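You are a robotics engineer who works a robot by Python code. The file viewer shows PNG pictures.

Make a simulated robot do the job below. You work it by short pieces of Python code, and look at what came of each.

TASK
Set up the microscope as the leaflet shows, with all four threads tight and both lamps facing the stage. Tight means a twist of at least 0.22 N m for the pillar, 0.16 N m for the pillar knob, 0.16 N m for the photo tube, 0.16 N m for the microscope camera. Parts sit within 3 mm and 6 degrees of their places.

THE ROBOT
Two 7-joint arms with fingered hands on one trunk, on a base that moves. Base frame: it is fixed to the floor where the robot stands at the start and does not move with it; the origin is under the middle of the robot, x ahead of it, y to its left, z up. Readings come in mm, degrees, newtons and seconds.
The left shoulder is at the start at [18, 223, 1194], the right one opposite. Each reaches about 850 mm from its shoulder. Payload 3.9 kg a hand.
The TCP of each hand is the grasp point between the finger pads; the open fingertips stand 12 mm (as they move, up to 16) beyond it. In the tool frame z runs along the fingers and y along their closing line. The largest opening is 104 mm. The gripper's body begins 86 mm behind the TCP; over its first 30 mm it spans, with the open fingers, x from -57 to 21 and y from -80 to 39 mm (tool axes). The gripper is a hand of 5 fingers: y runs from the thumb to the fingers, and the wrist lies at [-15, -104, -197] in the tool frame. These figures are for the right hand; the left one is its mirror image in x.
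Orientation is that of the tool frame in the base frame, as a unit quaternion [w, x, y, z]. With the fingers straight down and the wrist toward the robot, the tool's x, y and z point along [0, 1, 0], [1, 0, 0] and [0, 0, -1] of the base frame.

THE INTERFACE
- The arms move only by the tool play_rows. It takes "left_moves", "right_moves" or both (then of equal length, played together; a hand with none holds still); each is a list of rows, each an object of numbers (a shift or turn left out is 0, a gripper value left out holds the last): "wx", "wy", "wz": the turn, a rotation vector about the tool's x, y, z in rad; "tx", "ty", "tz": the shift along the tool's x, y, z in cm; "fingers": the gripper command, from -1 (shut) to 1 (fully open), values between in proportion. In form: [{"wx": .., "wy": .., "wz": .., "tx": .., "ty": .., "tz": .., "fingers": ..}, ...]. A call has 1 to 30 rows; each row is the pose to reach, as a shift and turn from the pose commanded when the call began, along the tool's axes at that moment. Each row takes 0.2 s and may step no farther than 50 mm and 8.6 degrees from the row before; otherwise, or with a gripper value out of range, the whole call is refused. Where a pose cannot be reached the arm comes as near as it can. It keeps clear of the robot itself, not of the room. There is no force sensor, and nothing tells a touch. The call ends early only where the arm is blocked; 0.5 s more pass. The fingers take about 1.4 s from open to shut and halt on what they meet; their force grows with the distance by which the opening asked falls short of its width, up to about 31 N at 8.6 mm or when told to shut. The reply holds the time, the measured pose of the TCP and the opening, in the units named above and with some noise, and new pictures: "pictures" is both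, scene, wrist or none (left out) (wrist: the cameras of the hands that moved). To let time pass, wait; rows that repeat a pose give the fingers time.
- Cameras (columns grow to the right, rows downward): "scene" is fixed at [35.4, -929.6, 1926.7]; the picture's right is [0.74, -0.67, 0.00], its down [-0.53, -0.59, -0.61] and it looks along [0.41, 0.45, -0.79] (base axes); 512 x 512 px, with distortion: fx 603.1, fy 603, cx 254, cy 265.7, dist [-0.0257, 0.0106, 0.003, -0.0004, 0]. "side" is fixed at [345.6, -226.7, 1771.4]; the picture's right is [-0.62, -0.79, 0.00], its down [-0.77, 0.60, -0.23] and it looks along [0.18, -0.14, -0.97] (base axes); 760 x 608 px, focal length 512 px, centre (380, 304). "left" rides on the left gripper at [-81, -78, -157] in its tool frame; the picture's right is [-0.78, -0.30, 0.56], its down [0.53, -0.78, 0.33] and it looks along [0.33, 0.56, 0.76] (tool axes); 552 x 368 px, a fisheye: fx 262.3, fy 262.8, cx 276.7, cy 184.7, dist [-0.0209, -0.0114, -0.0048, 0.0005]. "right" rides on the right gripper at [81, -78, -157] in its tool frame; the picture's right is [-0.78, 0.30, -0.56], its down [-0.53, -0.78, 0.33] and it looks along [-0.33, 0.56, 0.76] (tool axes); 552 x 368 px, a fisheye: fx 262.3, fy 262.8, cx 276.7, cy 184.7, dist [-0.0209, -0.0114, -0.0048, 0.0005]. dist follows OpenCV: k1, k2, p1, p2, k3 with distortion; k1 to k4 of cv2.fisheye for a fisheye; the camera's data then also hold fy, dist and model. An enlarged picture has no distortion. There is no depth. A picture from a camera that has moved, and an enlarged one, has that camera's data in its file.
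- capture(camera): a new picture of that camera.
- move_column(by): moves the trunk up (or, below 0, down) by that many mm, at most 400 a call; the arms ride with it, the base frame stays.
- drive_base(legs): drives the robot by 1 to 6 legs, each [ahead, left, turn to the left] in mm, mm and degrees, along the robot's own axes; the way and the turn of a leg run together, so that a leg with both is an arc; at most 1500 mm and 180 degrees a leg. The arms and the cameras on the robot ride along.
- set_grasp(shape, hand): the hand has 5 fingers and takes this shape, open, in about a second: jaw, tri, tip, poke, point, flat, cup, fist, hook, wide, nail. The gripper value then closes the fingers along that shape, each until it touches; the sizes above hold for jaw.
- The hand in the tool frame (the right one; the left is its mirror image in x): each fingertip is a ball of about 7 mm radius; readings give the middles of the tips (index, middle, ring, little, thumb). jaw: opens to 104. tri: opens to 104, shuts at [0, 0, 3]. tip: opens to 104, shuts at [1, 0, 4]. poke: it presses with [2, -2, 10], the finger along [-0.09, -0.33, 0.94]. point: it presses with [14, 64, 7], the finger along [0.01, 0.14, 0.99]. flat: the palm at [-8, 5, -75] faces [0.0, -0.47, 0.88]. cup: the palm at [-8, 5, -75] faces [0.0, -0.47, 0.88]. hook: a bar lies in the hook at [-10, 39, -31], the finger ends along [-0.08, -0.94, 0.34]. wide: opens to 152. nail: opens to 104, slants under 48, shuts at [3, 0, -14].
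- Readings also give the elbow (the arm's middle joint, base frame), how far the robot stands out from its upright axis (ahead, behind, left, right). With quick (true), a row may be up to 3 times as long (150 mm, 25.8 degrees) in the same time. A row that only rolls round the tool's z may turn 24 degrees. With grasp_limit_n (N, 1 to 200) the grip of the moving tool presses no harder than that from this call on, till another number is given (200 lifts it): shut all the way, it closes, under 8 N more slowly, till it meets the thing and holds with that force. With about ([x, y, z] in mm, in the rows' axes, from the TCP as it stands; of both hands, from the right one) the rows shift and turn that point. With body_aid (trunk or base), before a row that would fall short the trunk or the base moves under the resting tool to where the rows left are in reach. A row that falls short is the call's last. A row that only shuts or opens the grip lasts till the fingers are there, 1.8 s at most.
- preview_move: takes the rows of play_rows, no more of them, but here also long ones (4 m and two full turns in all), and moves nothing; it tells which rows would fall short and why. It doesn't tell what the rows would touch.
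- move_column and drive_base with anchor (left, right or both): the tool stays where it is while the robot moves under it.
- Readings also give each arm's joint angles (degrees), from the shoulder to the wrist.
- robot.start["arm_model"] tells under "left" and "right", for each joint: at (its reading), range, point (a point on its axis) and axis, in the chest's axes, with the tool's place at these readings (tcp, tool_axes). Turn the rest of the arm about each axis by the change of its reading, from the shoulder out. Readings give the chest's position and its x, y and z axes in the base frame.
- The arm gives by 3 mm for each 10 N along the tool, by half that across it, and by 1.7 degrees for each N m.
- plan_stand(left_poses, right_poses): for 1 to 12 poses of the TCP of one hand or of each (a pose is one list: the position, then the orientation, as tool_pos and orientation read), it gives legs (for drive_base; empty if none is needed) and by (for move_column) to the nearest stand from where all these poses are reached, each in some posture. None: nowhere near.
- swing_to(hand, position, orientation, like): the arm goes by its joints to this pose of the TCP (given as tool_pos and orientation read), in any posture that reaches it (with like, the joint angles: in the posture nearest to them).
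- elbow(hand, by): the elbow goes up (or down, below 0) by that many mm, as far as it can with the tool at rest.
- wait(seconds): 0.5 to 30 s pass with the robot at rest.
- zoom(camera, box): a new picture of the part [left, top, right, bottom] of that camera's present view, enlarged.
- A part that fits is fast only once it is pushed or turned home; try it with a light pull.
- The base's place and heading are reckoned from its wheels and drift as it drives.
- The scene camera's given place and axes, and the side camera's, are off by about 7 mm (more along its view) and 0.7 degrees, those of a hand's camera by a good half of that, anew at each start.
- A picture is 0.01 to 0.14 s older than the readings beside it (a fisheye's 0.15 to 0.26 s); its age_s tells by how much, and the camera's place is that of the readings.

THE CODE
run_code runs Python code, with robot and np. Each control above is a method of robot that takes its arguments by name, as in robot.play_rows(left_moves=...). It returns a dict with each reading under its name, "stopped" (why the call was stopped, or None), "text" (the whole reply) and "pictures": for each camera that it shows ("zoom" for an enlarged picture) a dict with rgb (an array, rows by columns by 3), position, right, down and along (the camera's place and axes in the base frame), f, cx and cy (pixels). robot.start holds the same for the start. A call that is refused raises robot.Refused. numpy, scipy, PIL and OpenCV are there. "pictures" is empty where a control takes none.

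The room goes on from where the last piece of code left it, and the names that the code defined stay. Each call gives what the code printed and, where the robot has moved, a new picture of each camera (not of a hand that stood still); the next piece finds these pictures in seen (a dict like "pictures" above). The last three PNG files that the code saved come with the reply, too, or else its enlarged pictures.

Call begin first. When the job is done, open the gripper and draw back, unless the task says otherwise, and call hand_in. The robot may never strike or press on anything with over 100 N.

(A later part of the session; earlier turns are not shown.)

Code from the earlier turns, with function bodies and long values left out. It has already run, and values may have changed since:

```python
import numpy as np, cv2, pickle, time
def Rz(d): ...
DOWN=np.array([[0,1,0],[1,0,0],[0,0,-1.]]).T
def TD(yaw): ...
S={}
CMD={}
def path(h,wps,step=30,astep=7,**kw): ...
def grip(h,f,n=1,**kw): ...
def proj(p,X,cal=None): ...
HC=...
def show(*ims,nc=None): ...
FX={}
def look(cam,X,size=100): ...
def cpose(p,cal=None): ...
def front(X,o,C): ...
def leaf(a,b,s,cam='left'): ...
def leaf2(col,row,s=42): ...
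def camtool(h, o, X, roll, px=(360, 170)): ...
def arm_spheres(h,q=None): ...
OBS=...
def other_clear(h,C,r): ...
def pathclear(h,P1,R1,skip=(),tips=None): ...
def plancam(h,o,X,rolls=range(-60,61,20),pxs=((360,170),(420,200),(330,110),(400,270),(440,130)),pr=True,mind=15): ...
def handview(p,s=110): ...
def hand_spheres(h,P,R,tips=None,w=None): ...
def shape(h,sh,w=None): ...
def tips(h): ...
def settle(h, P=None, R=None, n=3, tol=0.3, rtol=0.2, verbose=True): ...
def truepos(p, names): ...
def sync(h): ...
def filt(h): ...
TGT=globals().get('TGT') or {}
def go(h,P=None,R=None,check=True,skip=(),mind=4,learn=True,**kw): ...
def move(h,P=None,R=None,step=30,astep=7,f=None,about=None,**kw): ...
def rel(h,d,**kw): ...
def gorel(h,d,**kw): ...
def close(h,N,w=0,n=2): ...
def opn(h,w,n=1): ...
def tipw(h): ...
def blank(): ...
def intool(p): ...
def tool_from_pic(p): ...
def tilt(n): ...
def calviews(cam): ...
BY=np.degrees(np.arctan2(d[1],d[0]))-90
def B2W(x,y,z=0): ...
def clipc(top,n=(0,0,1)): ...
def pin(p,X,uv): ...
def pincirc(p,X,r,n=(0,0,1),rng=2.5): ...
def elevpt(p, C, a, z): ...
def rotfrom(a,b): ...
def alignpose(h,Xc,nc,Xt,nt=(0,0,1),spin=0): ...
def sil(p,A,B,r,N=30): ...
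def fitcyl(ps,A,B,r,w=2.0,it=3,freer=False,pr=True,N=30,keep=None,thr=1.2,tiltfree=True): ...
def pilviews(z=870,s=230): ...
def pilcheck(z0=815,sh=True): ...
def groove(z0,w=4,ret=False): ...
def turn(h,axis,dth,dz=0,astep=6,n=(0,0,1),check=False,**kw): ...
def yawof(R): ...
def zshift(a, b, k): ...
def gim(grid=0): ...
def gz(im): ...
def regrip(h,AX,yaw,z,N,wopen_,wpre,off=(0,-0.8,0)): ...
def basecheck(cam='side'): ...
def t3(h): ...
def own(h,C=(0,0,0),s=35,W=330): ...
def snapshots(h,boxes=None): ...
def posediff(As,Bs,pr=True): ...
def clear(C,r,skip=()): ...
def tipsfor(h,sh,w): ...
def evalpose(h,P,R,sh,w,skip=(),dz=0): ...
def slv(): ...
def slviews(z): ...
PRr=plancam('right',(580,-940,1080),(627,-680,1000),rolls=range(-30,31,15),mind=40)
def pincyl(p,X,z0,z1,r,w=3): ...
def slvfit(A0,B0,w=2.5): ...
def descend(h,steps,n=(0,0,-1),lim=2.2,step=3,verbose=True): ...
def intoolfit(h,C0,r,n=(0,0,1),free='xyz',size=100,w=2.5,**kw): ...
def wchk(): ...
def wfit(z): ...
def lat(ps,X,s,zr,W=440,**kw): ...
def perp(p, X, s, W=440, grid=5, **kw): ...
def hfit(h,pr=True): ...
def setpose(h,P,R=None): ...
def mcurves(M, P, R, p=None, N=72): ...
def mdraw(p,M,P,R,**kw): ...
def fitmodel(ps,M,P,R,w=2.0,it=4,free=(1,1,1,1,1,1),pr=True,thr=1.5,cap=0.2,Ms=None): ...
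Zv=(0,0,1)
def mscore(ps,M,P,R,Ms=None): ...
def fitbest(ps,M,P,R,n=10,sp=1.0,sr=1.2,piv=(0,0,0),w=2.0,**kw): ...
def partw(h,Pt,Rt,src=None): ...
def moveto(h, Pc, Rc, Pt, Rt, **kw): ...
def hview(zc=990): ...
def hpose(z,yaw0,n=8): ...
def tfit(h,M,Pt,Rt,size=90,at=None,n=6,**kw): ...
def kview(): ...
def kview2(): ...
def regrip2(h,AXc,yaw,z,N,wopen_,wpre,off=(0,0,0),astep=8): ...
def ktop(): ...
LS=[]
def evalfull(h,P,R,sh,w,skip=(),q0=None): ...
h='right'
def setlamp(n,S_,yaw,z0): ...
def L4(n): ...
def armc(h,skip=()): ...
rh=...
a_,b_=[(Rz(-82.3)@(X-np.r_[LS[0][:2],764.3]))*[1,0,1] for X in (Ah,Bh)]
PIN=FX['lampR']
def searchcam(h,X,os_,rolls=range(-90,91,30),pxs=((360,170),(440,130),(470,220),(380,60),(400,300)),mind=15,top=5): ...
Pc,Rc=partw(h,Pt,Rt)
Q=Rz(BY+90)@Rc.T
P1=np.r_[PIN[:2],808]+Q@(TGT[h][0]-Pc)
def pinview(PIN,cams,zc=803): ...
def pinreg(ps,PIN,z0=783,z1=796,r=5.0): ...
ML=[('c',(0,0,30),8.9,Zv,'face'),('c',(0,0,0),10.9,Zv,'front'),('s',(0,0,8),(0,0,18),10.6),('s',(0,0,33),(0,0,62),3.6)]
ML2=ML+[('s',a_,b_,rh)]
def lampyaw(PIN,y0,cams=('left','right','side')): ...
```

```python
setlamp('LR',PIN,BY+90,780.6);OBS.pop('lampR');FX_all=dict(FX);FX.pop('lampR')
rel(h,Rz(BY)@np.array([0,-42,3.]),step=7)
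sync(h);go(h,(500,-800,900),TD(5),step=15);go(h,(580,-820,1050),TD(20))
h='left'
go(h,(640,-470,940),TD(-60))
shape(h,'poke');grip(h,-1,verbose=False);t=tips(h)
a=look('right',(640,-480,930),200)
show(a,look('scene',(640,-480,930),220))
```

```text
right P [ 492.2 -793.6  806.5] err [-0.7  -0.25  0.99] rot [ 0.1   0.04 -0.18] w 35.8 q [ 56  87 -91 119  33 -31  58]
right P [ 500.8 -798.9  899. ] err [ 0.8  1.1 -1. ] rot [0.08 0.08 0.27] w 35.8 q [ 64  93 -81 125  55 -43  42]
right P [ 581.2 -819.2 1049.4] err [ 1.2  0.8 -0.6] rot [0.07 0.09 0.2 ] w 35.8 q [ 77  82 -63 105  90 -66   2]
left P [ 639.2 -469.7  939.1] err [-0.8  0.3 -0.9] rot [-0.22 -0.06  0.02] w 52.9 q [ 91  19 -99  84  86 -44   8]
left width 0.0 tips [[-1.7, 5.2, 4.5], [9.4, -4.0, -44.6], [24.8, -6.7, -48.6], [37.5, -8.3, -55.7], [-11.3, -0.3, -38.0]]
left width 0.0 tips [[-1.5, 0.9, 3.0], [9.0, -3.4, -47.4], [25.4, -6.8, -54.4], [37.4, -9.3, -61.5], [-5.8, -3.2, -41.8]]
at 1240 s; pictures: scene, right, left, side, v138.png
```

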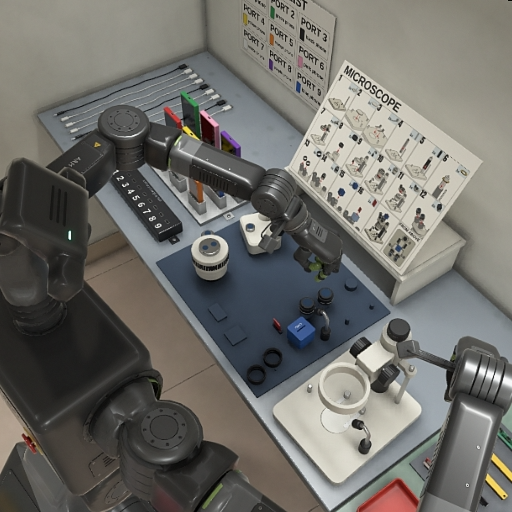

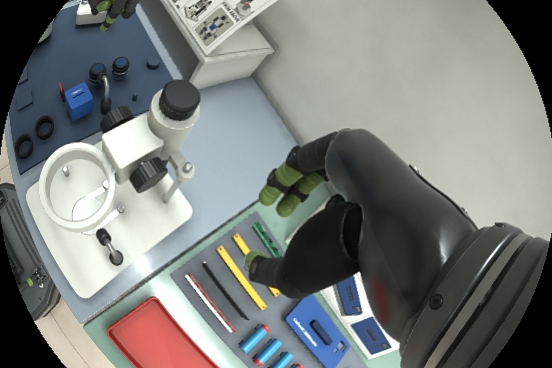

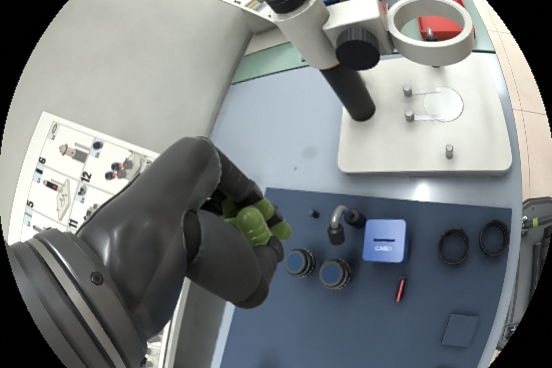

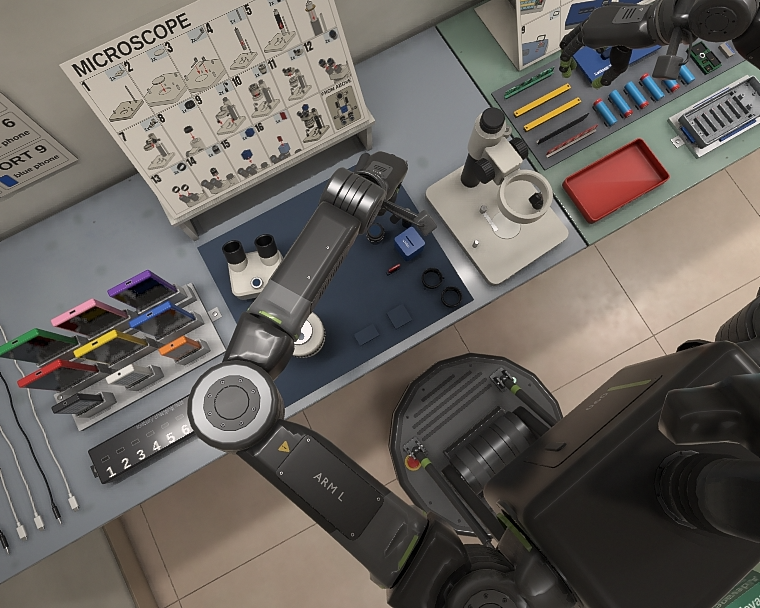

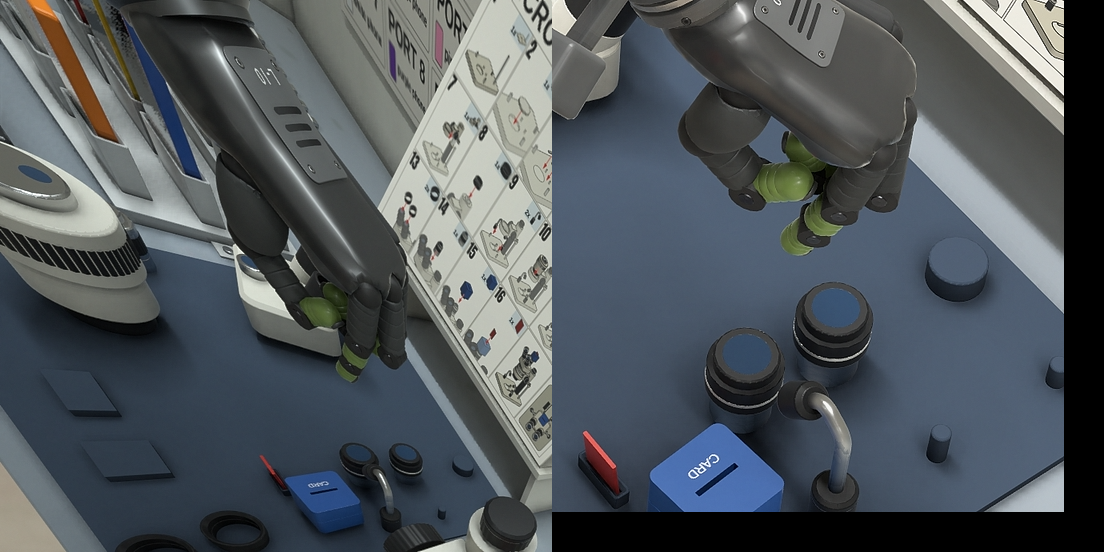

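```python
Sx=np.r_[LS[0][:2],0];Rp=TD(-60);tt=np.array(S['r']['left_fingertips'][0])
def pushpose(th,z=829.5):
    u=Rz(th)@[1,0,0];v=Rz(th)@[0,-1,0];return Sx+30*u+16*v+[0,0,z]-Rp@tt
print(evalfull(h,pushpose(182),Rp,'tip',2,L4('lamp1')))
go(h,pushpose(66,875),Rp,step=15,skip=L4('lamp1'))
move(h,pushpose(66),Rp,step=6)
a=look('scene',(640,-495,830),110)
path(h,[(pushpose(t_),Rp) for t_ in np.arange(70,128,5)],step=4);setpose(h,CMD[h][0])
b=look('scene',(640,-495,830),110);c=look('left',(630,-500,825),110)
show(a,b,c,nc=3)
```

```text
([(9.0, 'cam'), (44.9, 'eye1')], 38, [73, 15, -93, 82, 65, -44, 14], (145.7, 'zoom'))
left P [ 662.9 -494.4  878.2] err [-0.5   0.47  0.2 ] rot [ 0.03 -0.11  0.13] w 0.0 q [ 84  12 -99  72  85 -40   2]
left P [ 664.2 -496.1  832.9] err [ 0.8  -1.23  0.4 ] rot [-0.    0.    0.02] w 0.0 q [  79   10 -101   67   84  -36   -1]
left P [ 632.5 -482.   832.9] err [0.02 0.01 0.4 ] rot [0.   0.   0.02] w 0.0 q [  81   15 -104   78   77  -35   10]
at 1248 s; pictures: scene, left, side, v139.png
```

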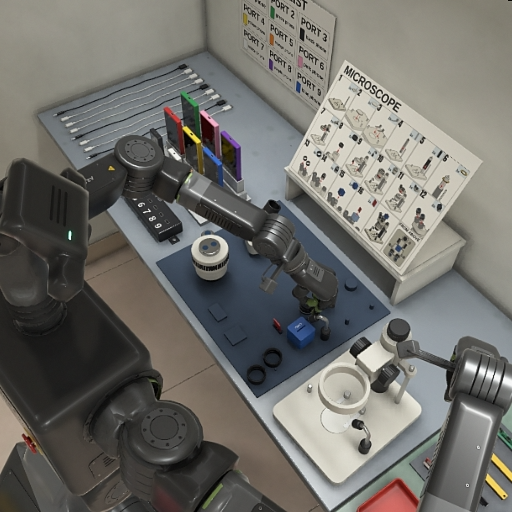

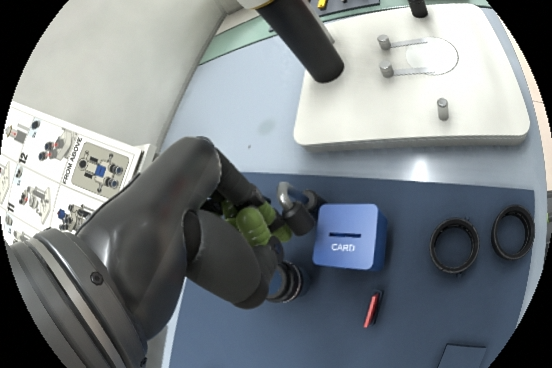

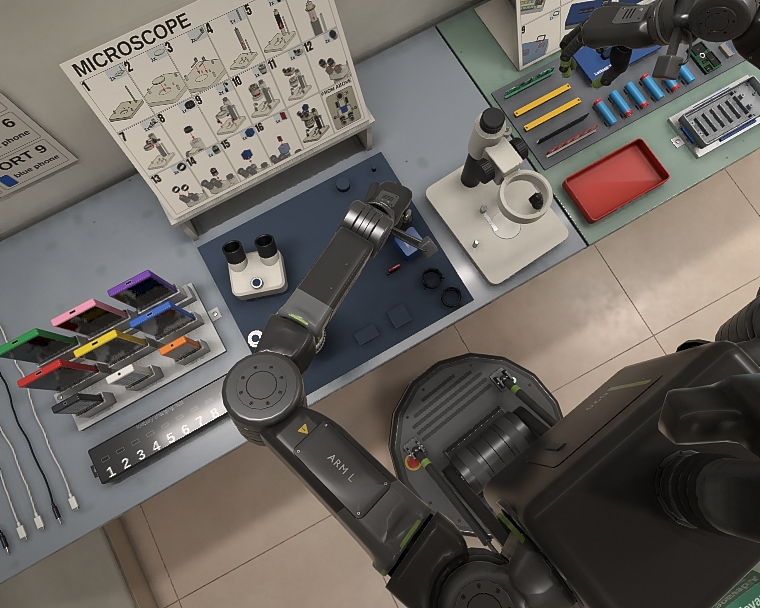

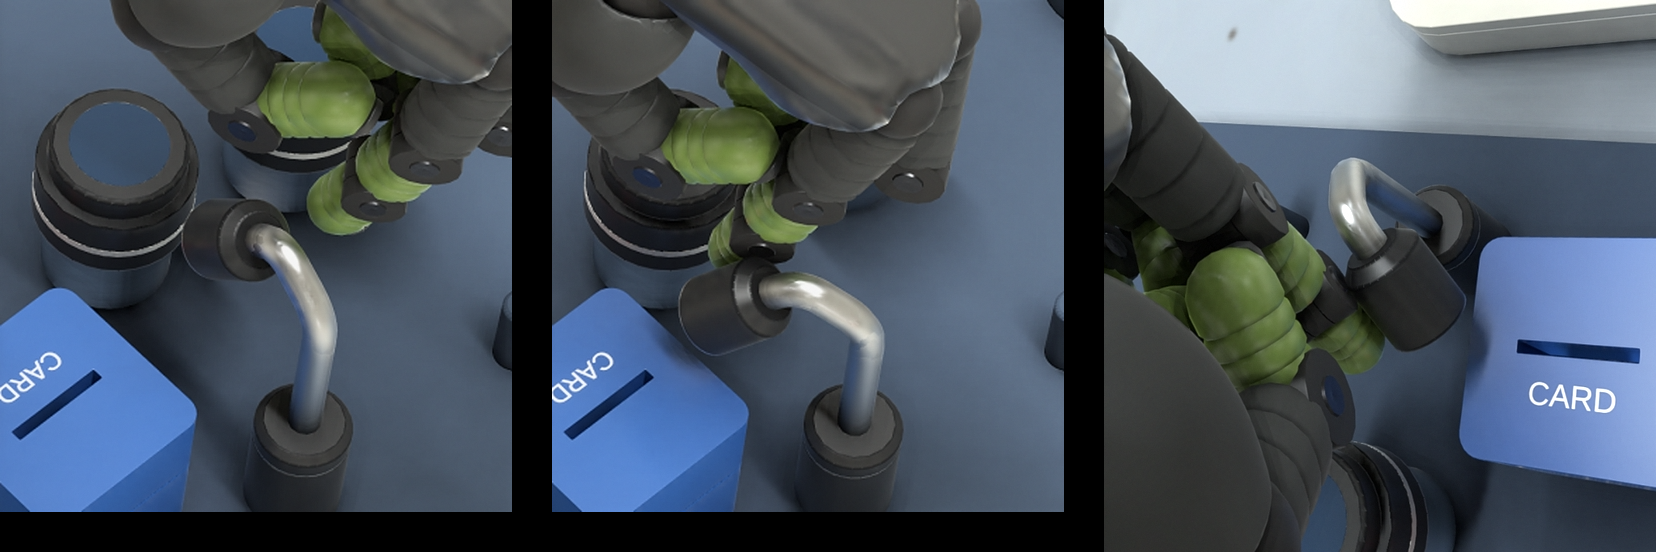

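```python
path(h,[(pushpose(t_),Rp) for t_ in np.arange(130,163,4)],step=4);setpose(h,CMD[h][0])
move(h,pushpose(150),step=4);rel(h,(0,8,55),step=10)
def lampyaw2(PIN,z0,y0,cams,rng=24):
    B_=np.r_[PIN[:2],z0];ps=[look(c,B_+[0,0,45],110) for c in cams]
    for p in ps:
        if p['cam'] in HC:
            P_,_=fitmodel([p],ML,B_,Rz(y0),free=(1,1,0,0,0,0),w=2,pr=False);pin(p,B_,proj(p,P_))
    out=[]
    for y in np.arange(y0-rng,y0+rng+.1,3):
        P_,R_=fitmodel(ps,ML2[-1:],B_,Rz(y),free=(0,0,0,0,0,1),w=1.5,pr=False);out.append((mscore(ps,ML2[-1:],P_,R_),np.degrees(np.arctan2(R_[1,0],R_[0,0]))))
    out.sort(reverse=True);print('yaw',[(round(a),round(float(b),1)) for a,b in out[:4]]);y=out[0][1]
    show(*[mdraw(p,ML2,B_,Rz(y),gamma=0.7)[:552,:][:, (104 if p['cam']=='side' else 0):][:,:552] for p in ps],nc=3);return y
yl=lampyaw2(LS[0],764.3,175,('left','scene','right'))
```

```text
left P [ 614.4 -491.8  833.5] err [ 1.41 -0.52  1.  ] rot [0.   0.   0.02] w 0.0 q [  81   15 -104   82   71  -36   17]
left P [ 618.7 -486.5  833.5] err [0.1  0.41 1.  ] rot [0.   0.   0.02] w 0.0 q [  81   15 -104   81   73  -36   14]
left P [ 619.2 -477.4  889. ] err [0.6  1.51 1.5 ] rot [0.   0.   0.02] w 0.0 q [  87   18 -102   87   77  -40   15]
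yaw [(419, 156.1), (408, 156.2), (378, 157.1), (203, -173.1)]
at 1253 s; pictures: scene, left, side, v140.png
```

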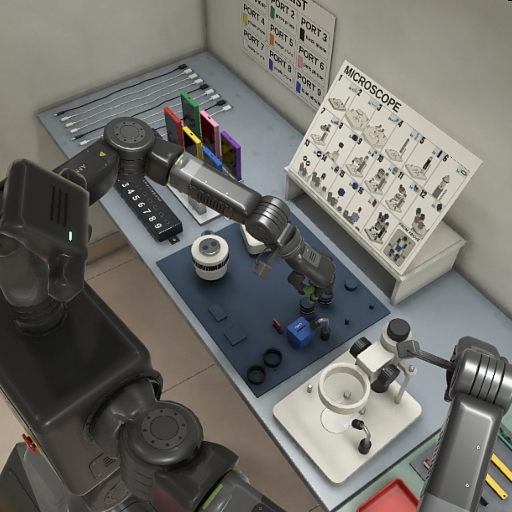

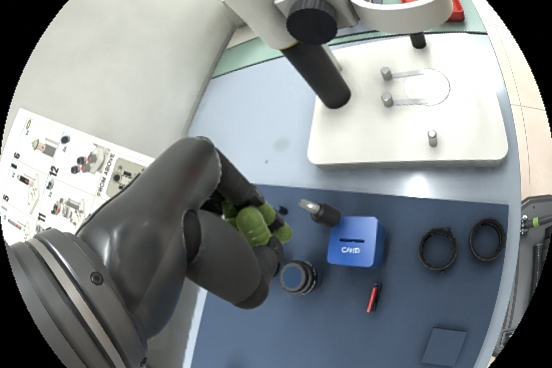

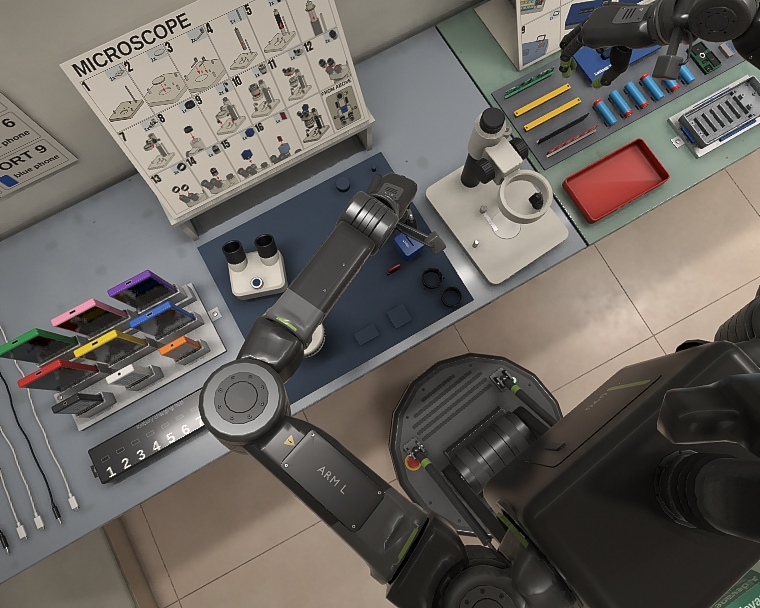

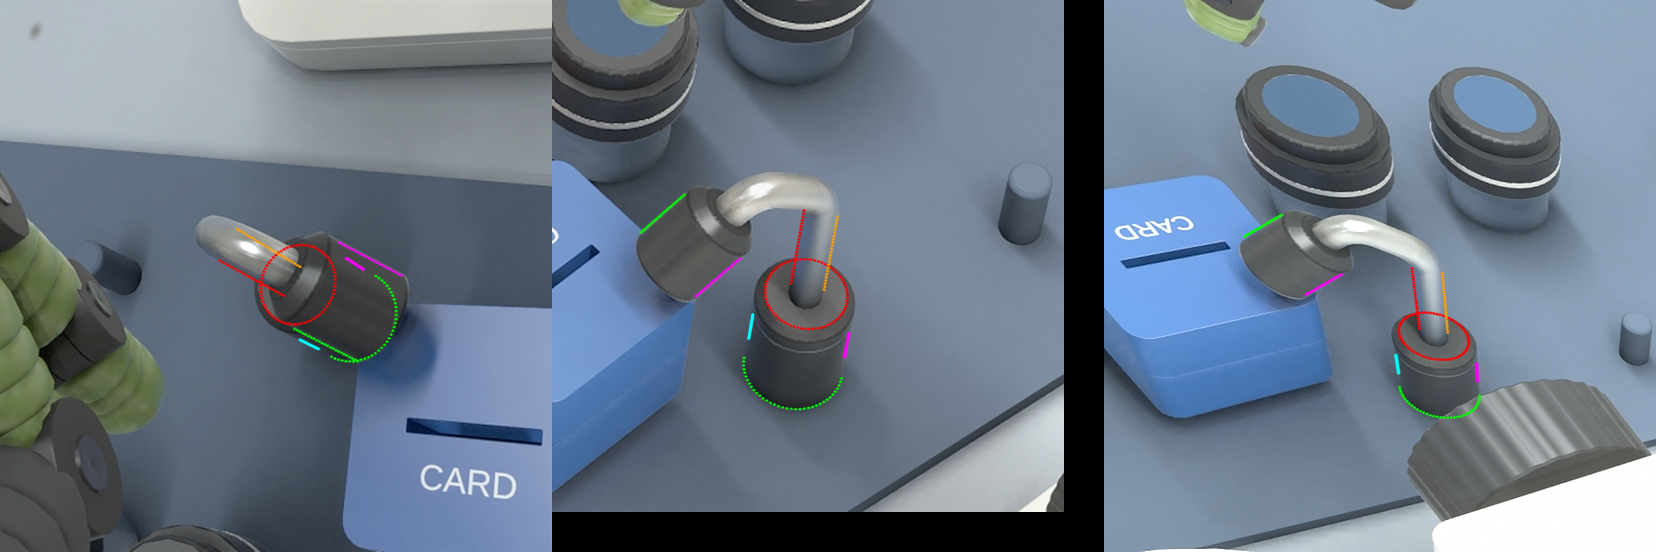

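```python
move(h,pushpose(148,860),step=10);move(h,pushpose(148),step=6)
path(h,[(pushpose(t_),Rp) for t_ in np.arange(152,193,4)],step=4);setpose(h,CMD[h][0])
move(h,pushpose(178),step=4);rel(h,(0,8,65),step=10)
yl=lampyaw2(LS[0],764.3,182,('scene','right'))%360
setlamp('lamp1',LS[0],yl,764.3)
shape(h,'tri',34)
for y in (-90,-100,-108):print(y,evalfull(h,(LS[0][0],LS[0][1],787),TD(y),'tri',33,['lamp1','table']))
```

```text
left P [ 619.1 -486.   862.8] err [-0.52  0.3  -0.2 ] rot [ 0.25 -0.05  0.02] w 0.0 q [  84   16 -103   84   76  -38   14]
left P [ 620.1 -486.5  832.8] err [ 0.48 -0.2   0.3 ] rot [ 0.14 -0.08  0.02] w 0.0 q [  82   15 -104   81   74  -35   14]
left P [ 603.5 -506.3  833. ] err [-0.41  0.05  0.5 ] rot [ 0.14 -0.08  0.02] w 0.0 q [  81   13 -104   83   69  -36   20]
left P [ 606.9 -497.6  832.2] err [-0.26  1.13 -0.3 ] rot [ 0.14 -0.08  0.02] w 0.0 q [  81   14 -104   83   70  -36   18]
left P [ 607.1 -491.2  897.4] err [-0.06 -0.47 -0.1 ] rot [ 0.14 -0.08  0.02] w 0.0 q [  88   17 -102   88   75  -41   18]
yaw [(282, -164.4), (282, -164.5), (129, -159.6), (117, -154.8)]
left width 33.9 tips [[-8.3, 22.9, 3.8], [8.8, 24.2, 4.1], [25.4, -6.8, -54.4], [36.4, -7.6, -62.2], [0.2, -22.4, 2.5]]
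-90 ([(6.9, 'cam'), (8.1, 'lamp1a')], 24, [69, 1, -88, 48, 103, -51, -56], (119.5, 'zoom'))
-100 ([(8.0, 'lamp1a'), (8.9, 'eye1')], 20, [69, -3, -85, 38, 107, -59, -71], (116.4, 'shelf'))
-108 ([(4.6, 'lamp1h'), (7.9, 'lamp1a')], 14, [69, -9, -84, 27, 110, -66, -84], (102.2, 'shelf'))
at 1265 s; pictures: scene, left, side, v141.png
```

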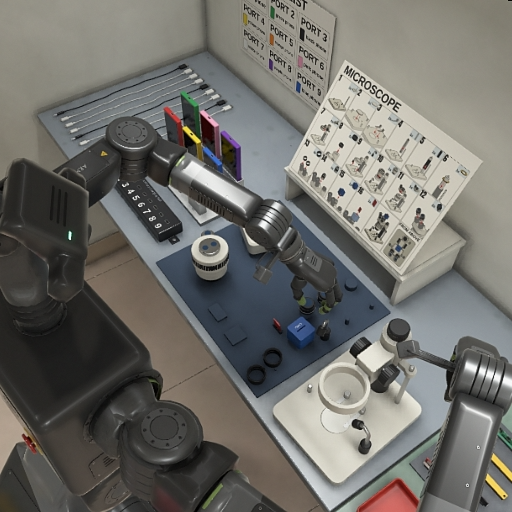

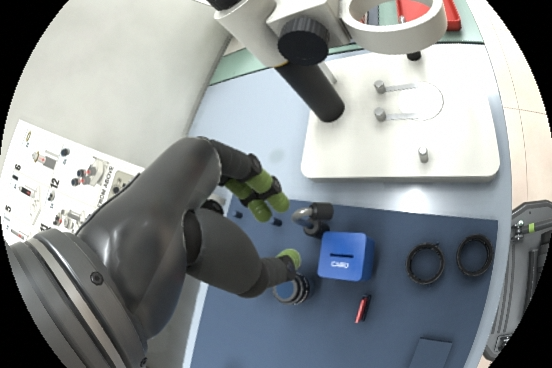

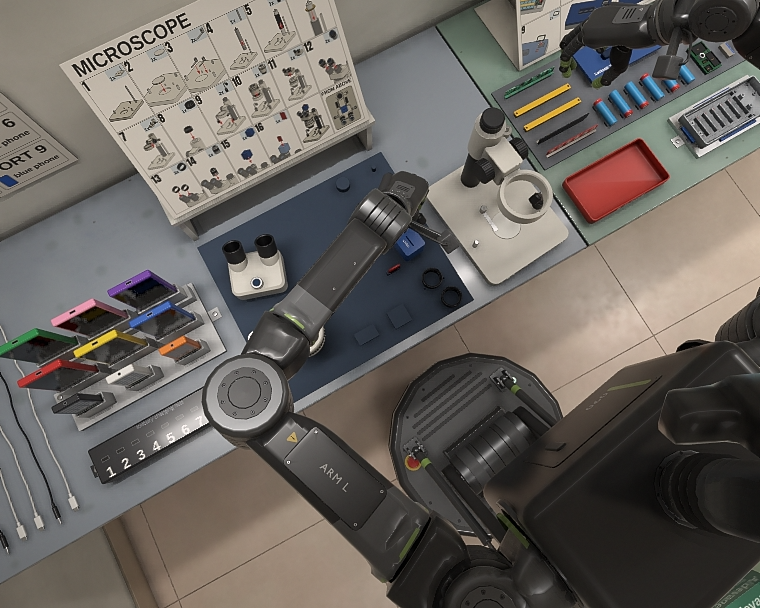

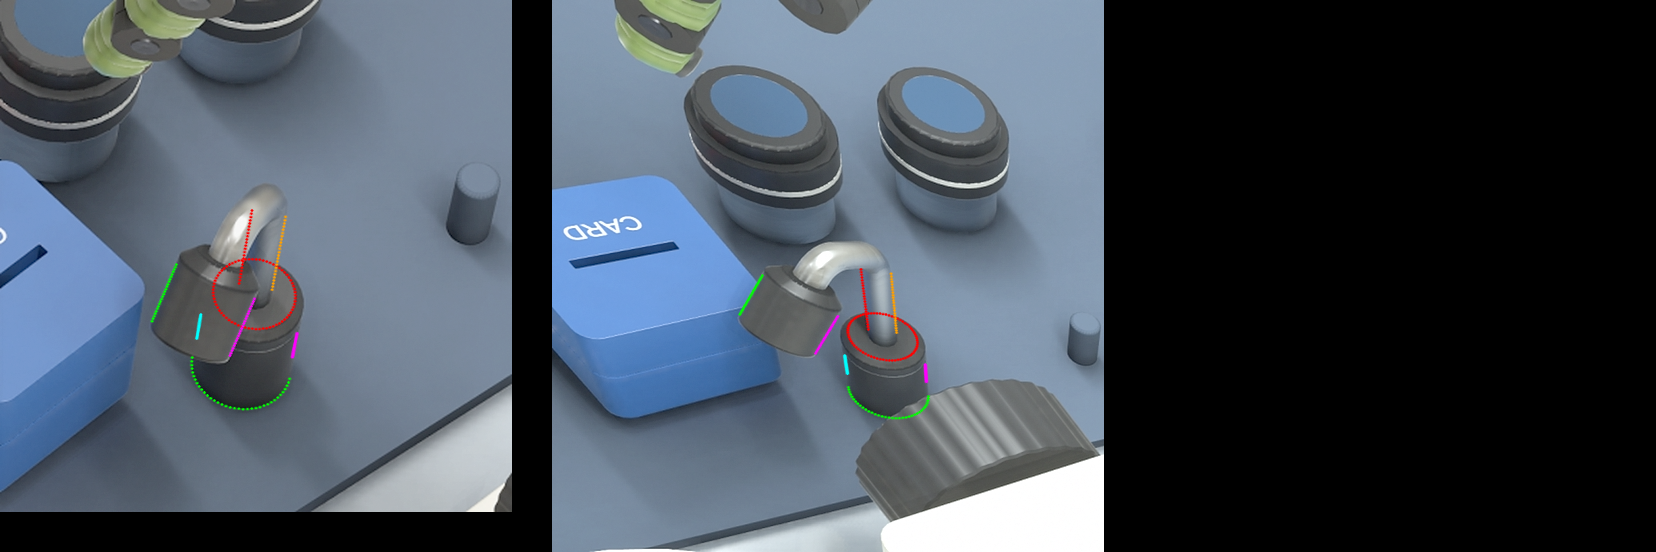

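```python
opn(h,39)
Rg=TD(-93)
go(h,(LS[0][0],LS[0][1],880),Rg,skip=L4('lamp1'),step=12,astep=5)
go(h,(LS[0][0],LS[0][1],850),Rg,skip=L4('lamp1'),step=8)
move(h,(LS[0][0],LS[0][1],815),Rg,step=7);filt(h)
Rt=Rg.T@Rz(yl)
Pt,Rt,q=tfit(h,ML2,(0,0,815-764.3),Rt,at=(0,0,35),size=110,free=(1,1,0,0,0,1))
im0=mdraw(q,ML2,Pt,Rt,gamma=0.7)
descend(h,[12,9,7],step=4,lim=2.8)
Pt,Rt,q=tfit(h,ML2,(Pt[0],Pt[1],787-764.3),Rt,at=(0,0,35),size=100,free=(1,1,0,0,0,1))
show(im0,mdraw(q,ML2,Pt,Rt,gamma=0.7),look('scene',(630,-510,810),130),nc=3)
```

```text
left width 39.0 tips [[-8.5, 25.4, 4.4], [8.9, 25.9, 4.2], [25.4, -6.8, -54.4], [36.6, -8.2, -62.7], [-0.2, -26.9, 2.1]]
left P [ 635.6 -516.9  880. ] err [-0.13  0.4   0.  ] rot [ 0.12  0.11 -0.09] w 39.4 q [ 79   5 -88  58 106 -57 -50]
left P [ 635.8 -516.2  849.9] err [ 0.07  1.1  -0.1 ] rot [ 0.12  0.11 -0.09] w 39.4 q [ 76   4 -90  56 107 -54 -53]
left P [ 635.4 -516.5  815. ] err [-0.33  0.8   0.  ] rot [ 0.11 -0.   -0.09] w 39.4 q [ 73   3 -90  51 106 -53 -57]
scores [650, 650, 649, 649, 642, 618]
model [-1.16  1.31 50.7 ] tilt [-0. -0.] yaw 162.22 med 0.11 N 229 in 215
z 802.9 lag -0.1 side [0.9 0.4 0. ] rot [ 0.2 -0.   0. ] w 39.4
z 793.5 lag -0.5 side [0.9 0.1 0. ] rot [ 0.1  0.1 -0.2] w 39.4
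z 787.9 lag 0.9 side [-0.4  1.2  0. ] rot [ 0.1 -0.  -0.1] w 39.4
scores [598, 595, 586, 586, 585, 585]
model [-1.19  0.37 22.7 ] tilt [-0. -0.] yaw 161.63 med 0.08 N 204 in 160
at 1274 s; pictures: scene, left, side, v142.png
```

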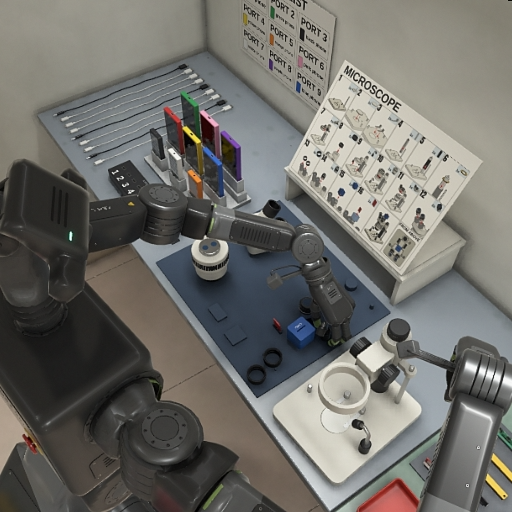

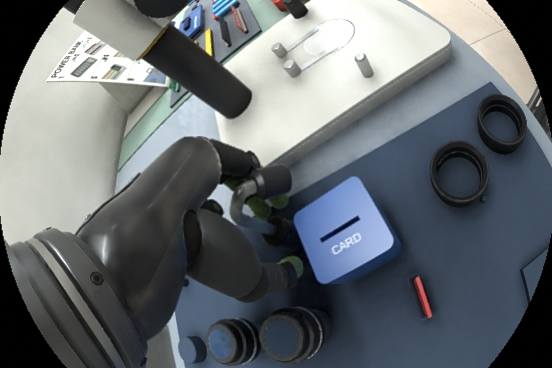

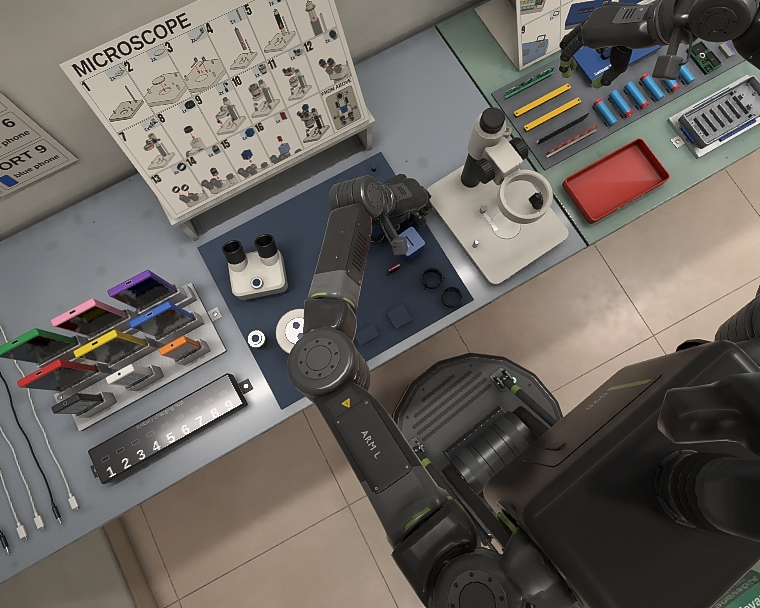

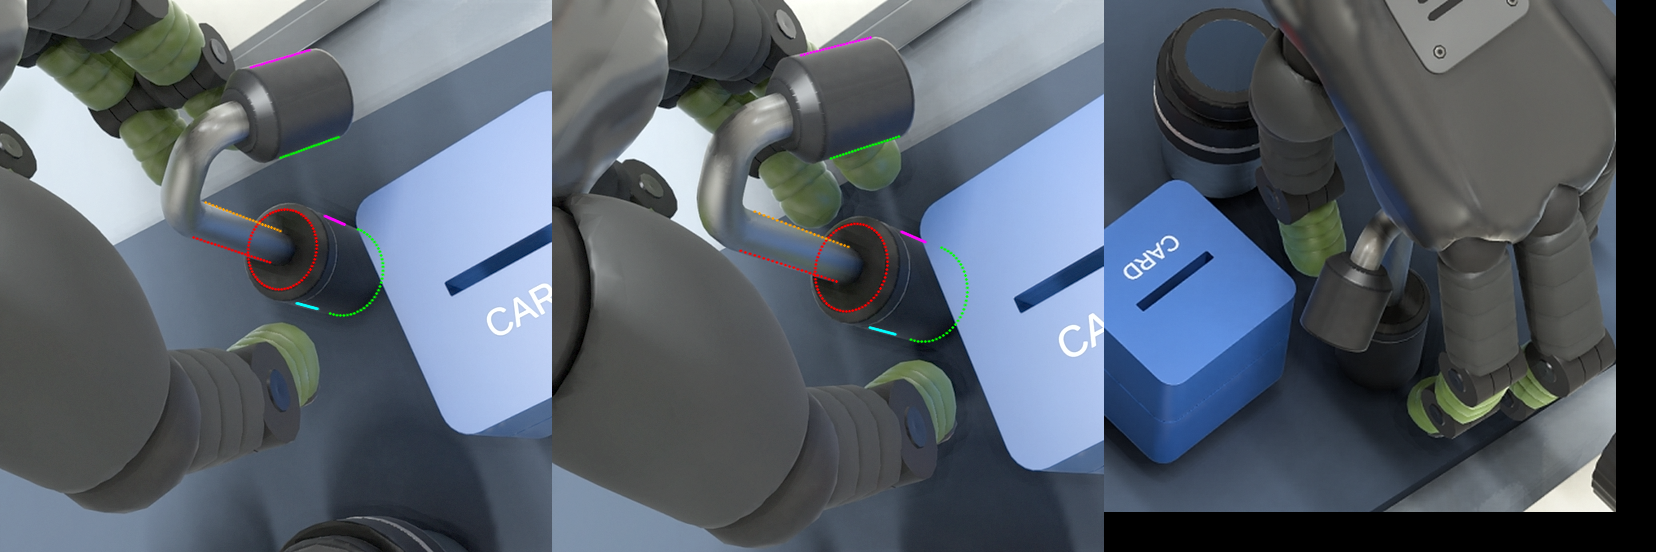

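```python
rel(h,TGT[h][1]@np.array([Pt[0],Pt[1]+0.8,0]),verbose=False)
opn(h,27);close(h,12)
descend(h,[4,6,8,12],n=(0,0,1),step=4,lim=3)
for k in L4('lamp1'):OBS.pop(k)
Pt,Rt,q=tfit(h,ML2,(0,-0.8,22.7),Rt,at=(0,0,35),size=100,free=(1,1,0,1,1,1),sr=1.5,sp=0.3)
im0=mdraw(q,ML2,Pt,Rt,gamma=0.7)
rel(h,(0,0,65),step=12)
PIN=FX['lampL']
go(h,(590,-500,890),TD(-60),step=15,astep=5)
go(h,(510,-550,880),TD(-22),step=15,astep=5)
go(h,(510,-560,836),TD(-22),step=10)
Pt,Rt,q=tfit(h,ML2,Pt,Rt,at=(0,0,35),size=100,free=(1,1,0,1,1,1),sr=1.5,sp=0.3)
show(im0,mdraw(q,ML2,Pt,Rt,gamma=0.7))
```

```text
left width 27.2 tips [[-8.8, 20.6, 3.7], [9.0, 19.7, 4.2], [24.9, -7.5, -55.8], [36.6, -8.2, -62.7], [0.2, -22.5, 3.5]]
left width 13.5 tips [[-9.4, 12.0, 3.2], [7.7, 10.8, 3.5], [24.2, -6.6, -62.5], [36.2, -6.1, -67.9], [-0.4, -18.1, 2.8]]
z 791.0 lag 0.0 side [-0.3 -0.5  0. ] rot [ 0.1 -0.  -0.3] w 14.1
z 795.7 lag 1.3 side [-0.1 -0.1  0. ] rot [ 0.1  0.1 -0.1] w 14.2
z 804.6 lag 0.4 side [0.2 0.6 0. ] rot [ 0.   0.1 -0.2] w 14.2
z 817.5 lag -0.5 side [-0.6 -0.3  0. ] rot [ 0.   0.1 -0.2] w 14.2
scores [651, 651, 651, 650, 560, 482]
model [ 0.23 -1.02 22.7 ] tilt [1.42 1.09] yaw 162.85 med 0.13 N 233 in 211
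left P [ 635.2 -517.9  883.4] err [0.72 0.51 1.4 ] rot [ 0.12  0.11 -0.21] w 14.2 q [ 80   6 -90  59 107 -56 -49]
left P [ 591.2 -499.1  889.9] err [ 1.2  0.9 -0.1] rot [-0.   -0.    0.02] w 13.7 q [  89   16 -105   91   71  -40   25]
left P [ 510.6 -550.1  880.2] err [ 0.6 -0.1  0.2] rot [-0.   -0.    0.14] w 13.8 q [  82    2 -101  103   40  -77   88]
left P [ 509.6 -559.8  835.1] err [-0.4  0.2 -0.9] rot [ 0.1   0.06 -0.02] w 13.8 q [  77    0 -105   98   35  -74   89]
scores [656, 656, 656, 655, 544, 516]
model [ 0.55 -1.25 22.7 ] tilt [2.15 0.8 ] yaw 163.10 med 0.09 N 224 in 195
at 1289 s; pictures: scene, left, side, v143.png
```

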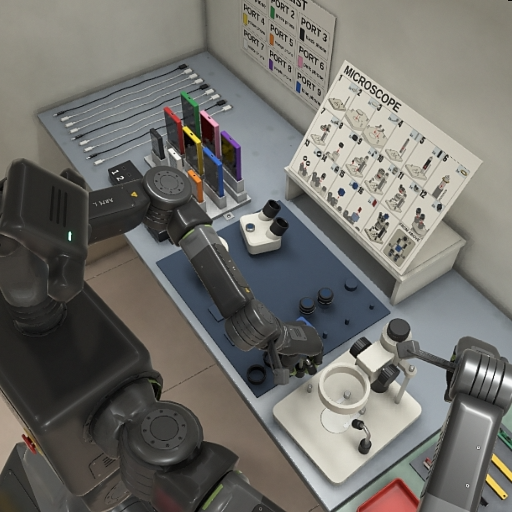

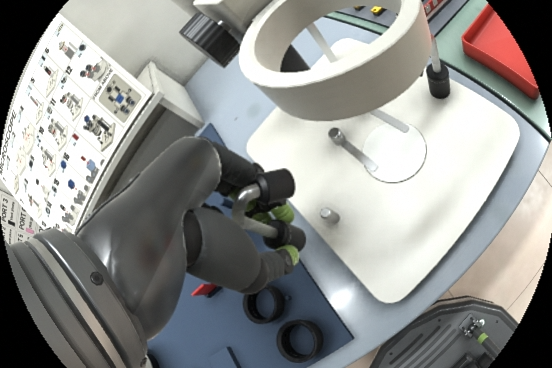

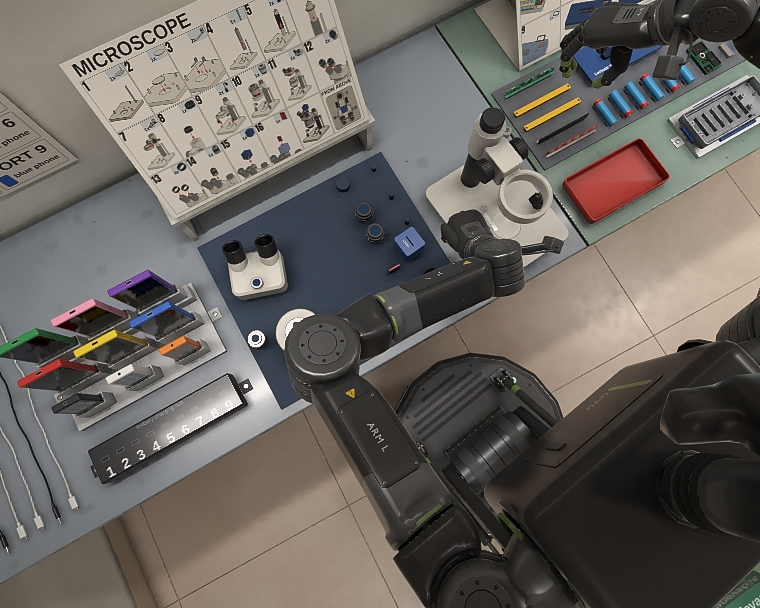

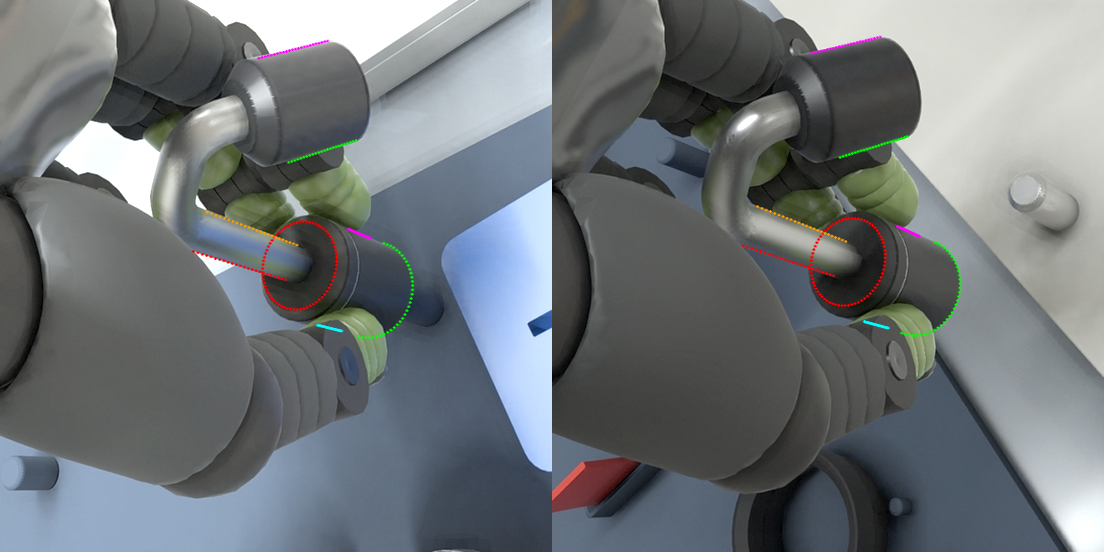

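```python
go('right',(560,-850,1060),TD(20));go('right',*PRr)
Rt_=DOWN.T@Rz(np.degrees(np.arctan2((DOWN@Rt)[1,0],(DOWN@Rt)[0,0])))
Pc,Rc=partw(h,Pt,Rt_)
Q=Rz(BY-90)@Rc.T;P1=np.r_[PIN[:2],808]+Q@(TGT[h][0]-Pc);print(P1,yawof(Q@TGT[h][1]),pathclear(h,P1,Q@TGT[h][1],skip=['lampL']))
moveto(h,Pc,Rc,np.r_[PIN[:2],808],Rz(BY-90),step=6,astep=2)
V3=pinview(PIN,['left','right','scene'])
```

```text
right P [ 561.  -850.9 1059.8] err [ 1.  -0.9 -0.2] rot [0.07 0.09 0.2 ] w 35.8 q [ 78  86 -63 104  94 -66  -3]
PREVIEW [ 701.61 -844.04  964.69] row 1 (row 1: the arm is stretched; short by 5.0 mm and 1.0 degrees; the last pose is in reach with the trunk moved by -150.0 mm; with body_aid the robot looks for a place from which the rows are in reach)
Traceback (most recent call last):
  File "code170", line 2, in <module>
    go('right',(560,-850,1060),TD(20));go('right',*PRr)
                                       ~~^^^^^^^^^^^^^^
Short: preview
at 1290 s; pictures: scene, right, side
```

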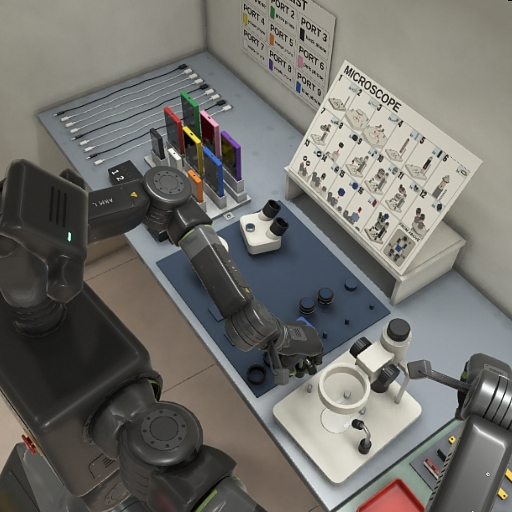

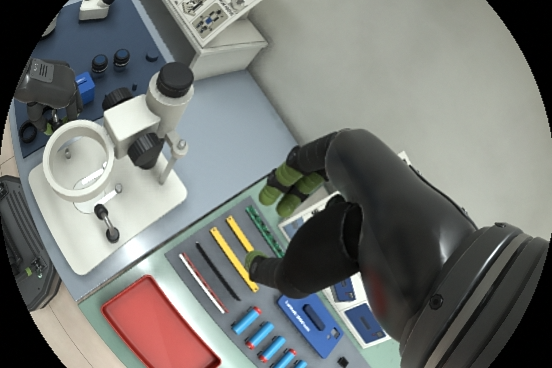

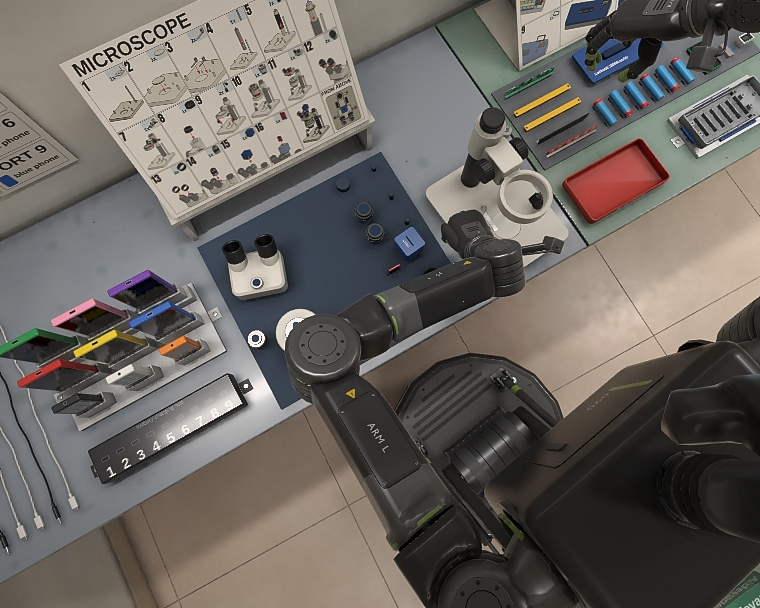

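```python
OBS['tray']=(470,-900,110,764,800)
cs=searchcam('right',PIN,[[540,-880,950],[500,-880,950],[560,-920,980],[460,-880,950],[520,-850,920]],rolls=range(-60,61,20),mind=25)
```

```text
{'fknobR': 24, 'hbody': 22, 'rod': 22, 'bore': 22, 'eyelet': 18, 'tray': 18, 'pillar': 1, 'base': 5, 'hring': 15, 'sleeve': 6, 'LR': 3, 'pknob': 2, 'ik': 10, 'table': 3}
0 cam [460, -880, 950] TCP [ 592. -804.  832.] z [ 0.19  0.25 -0.95] [ 45.  67. -61.  70. 139. -57. -97.] clear 25.7 (380, 60) 0
1 cam [560, -920, 980] TCP [ 662. -808.  860.] z [ 0.11  0.28 -0.95] [  69.   40.  -69.   20.  131.  -92. -115.] clear 25.1 (380, 60) 0
at 1290 s; pictures: none, as the robot has not moved
```

```python
go('right',(600,-885,925),TD(15))
Rt_=DOWN.T@Rz(np.degrees(np.arctan2((DOWN@Rt)[1,0],(DOWN@Rt)[0,0])))
Pc,Rc=partw(h,Pt,Rt_)
Q=Rz(BY-90)@Rc.T;P1=np.r_[PIN[:2],808]+Q@(TGT[h][0]-Pc);print(P1,yawof(Q@TGT[h][1]),pathclear(h,P1,Q@TGT[h][1],skip=['lampL']))
moveto(h,Pc,Rc,np.r_[PIN[:2],808],Rz(BY-90),step=6,astep=2)
V3=pinview(PIN,['left','right','scene'])
print([cpose(p)[0] for p in V3])
```

```text
right P [ 600.1 -886.2  924.6] err [ 0.1 -1.2 -0.4] rot [-0.18  0.14  0.11] w 35.8 q [ 64  81 -70  92  89 -46  -6]
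[ 508.9  -592.56  830.7 ] -20.94855578701781 [(5.5, 'hring'), (21.0, 'fknobL'), (28.2, 'hbody')]
left P [ 509.2 -592.9  830.1] err [ 0.3  -0.34 -0.6 ] rot [-0.12 -0.22 -0.08] w 13.6 q [ 69  -4 -98  91  30 -78  83]
[array([ 407.48, -641.09,  986.59]), array([ 508.03, -834.9 , 1079.55]), array([  34.21, -932.79, 1933.18])]
at 1294 s; pictures: scene, right, left, side, v144.png
```

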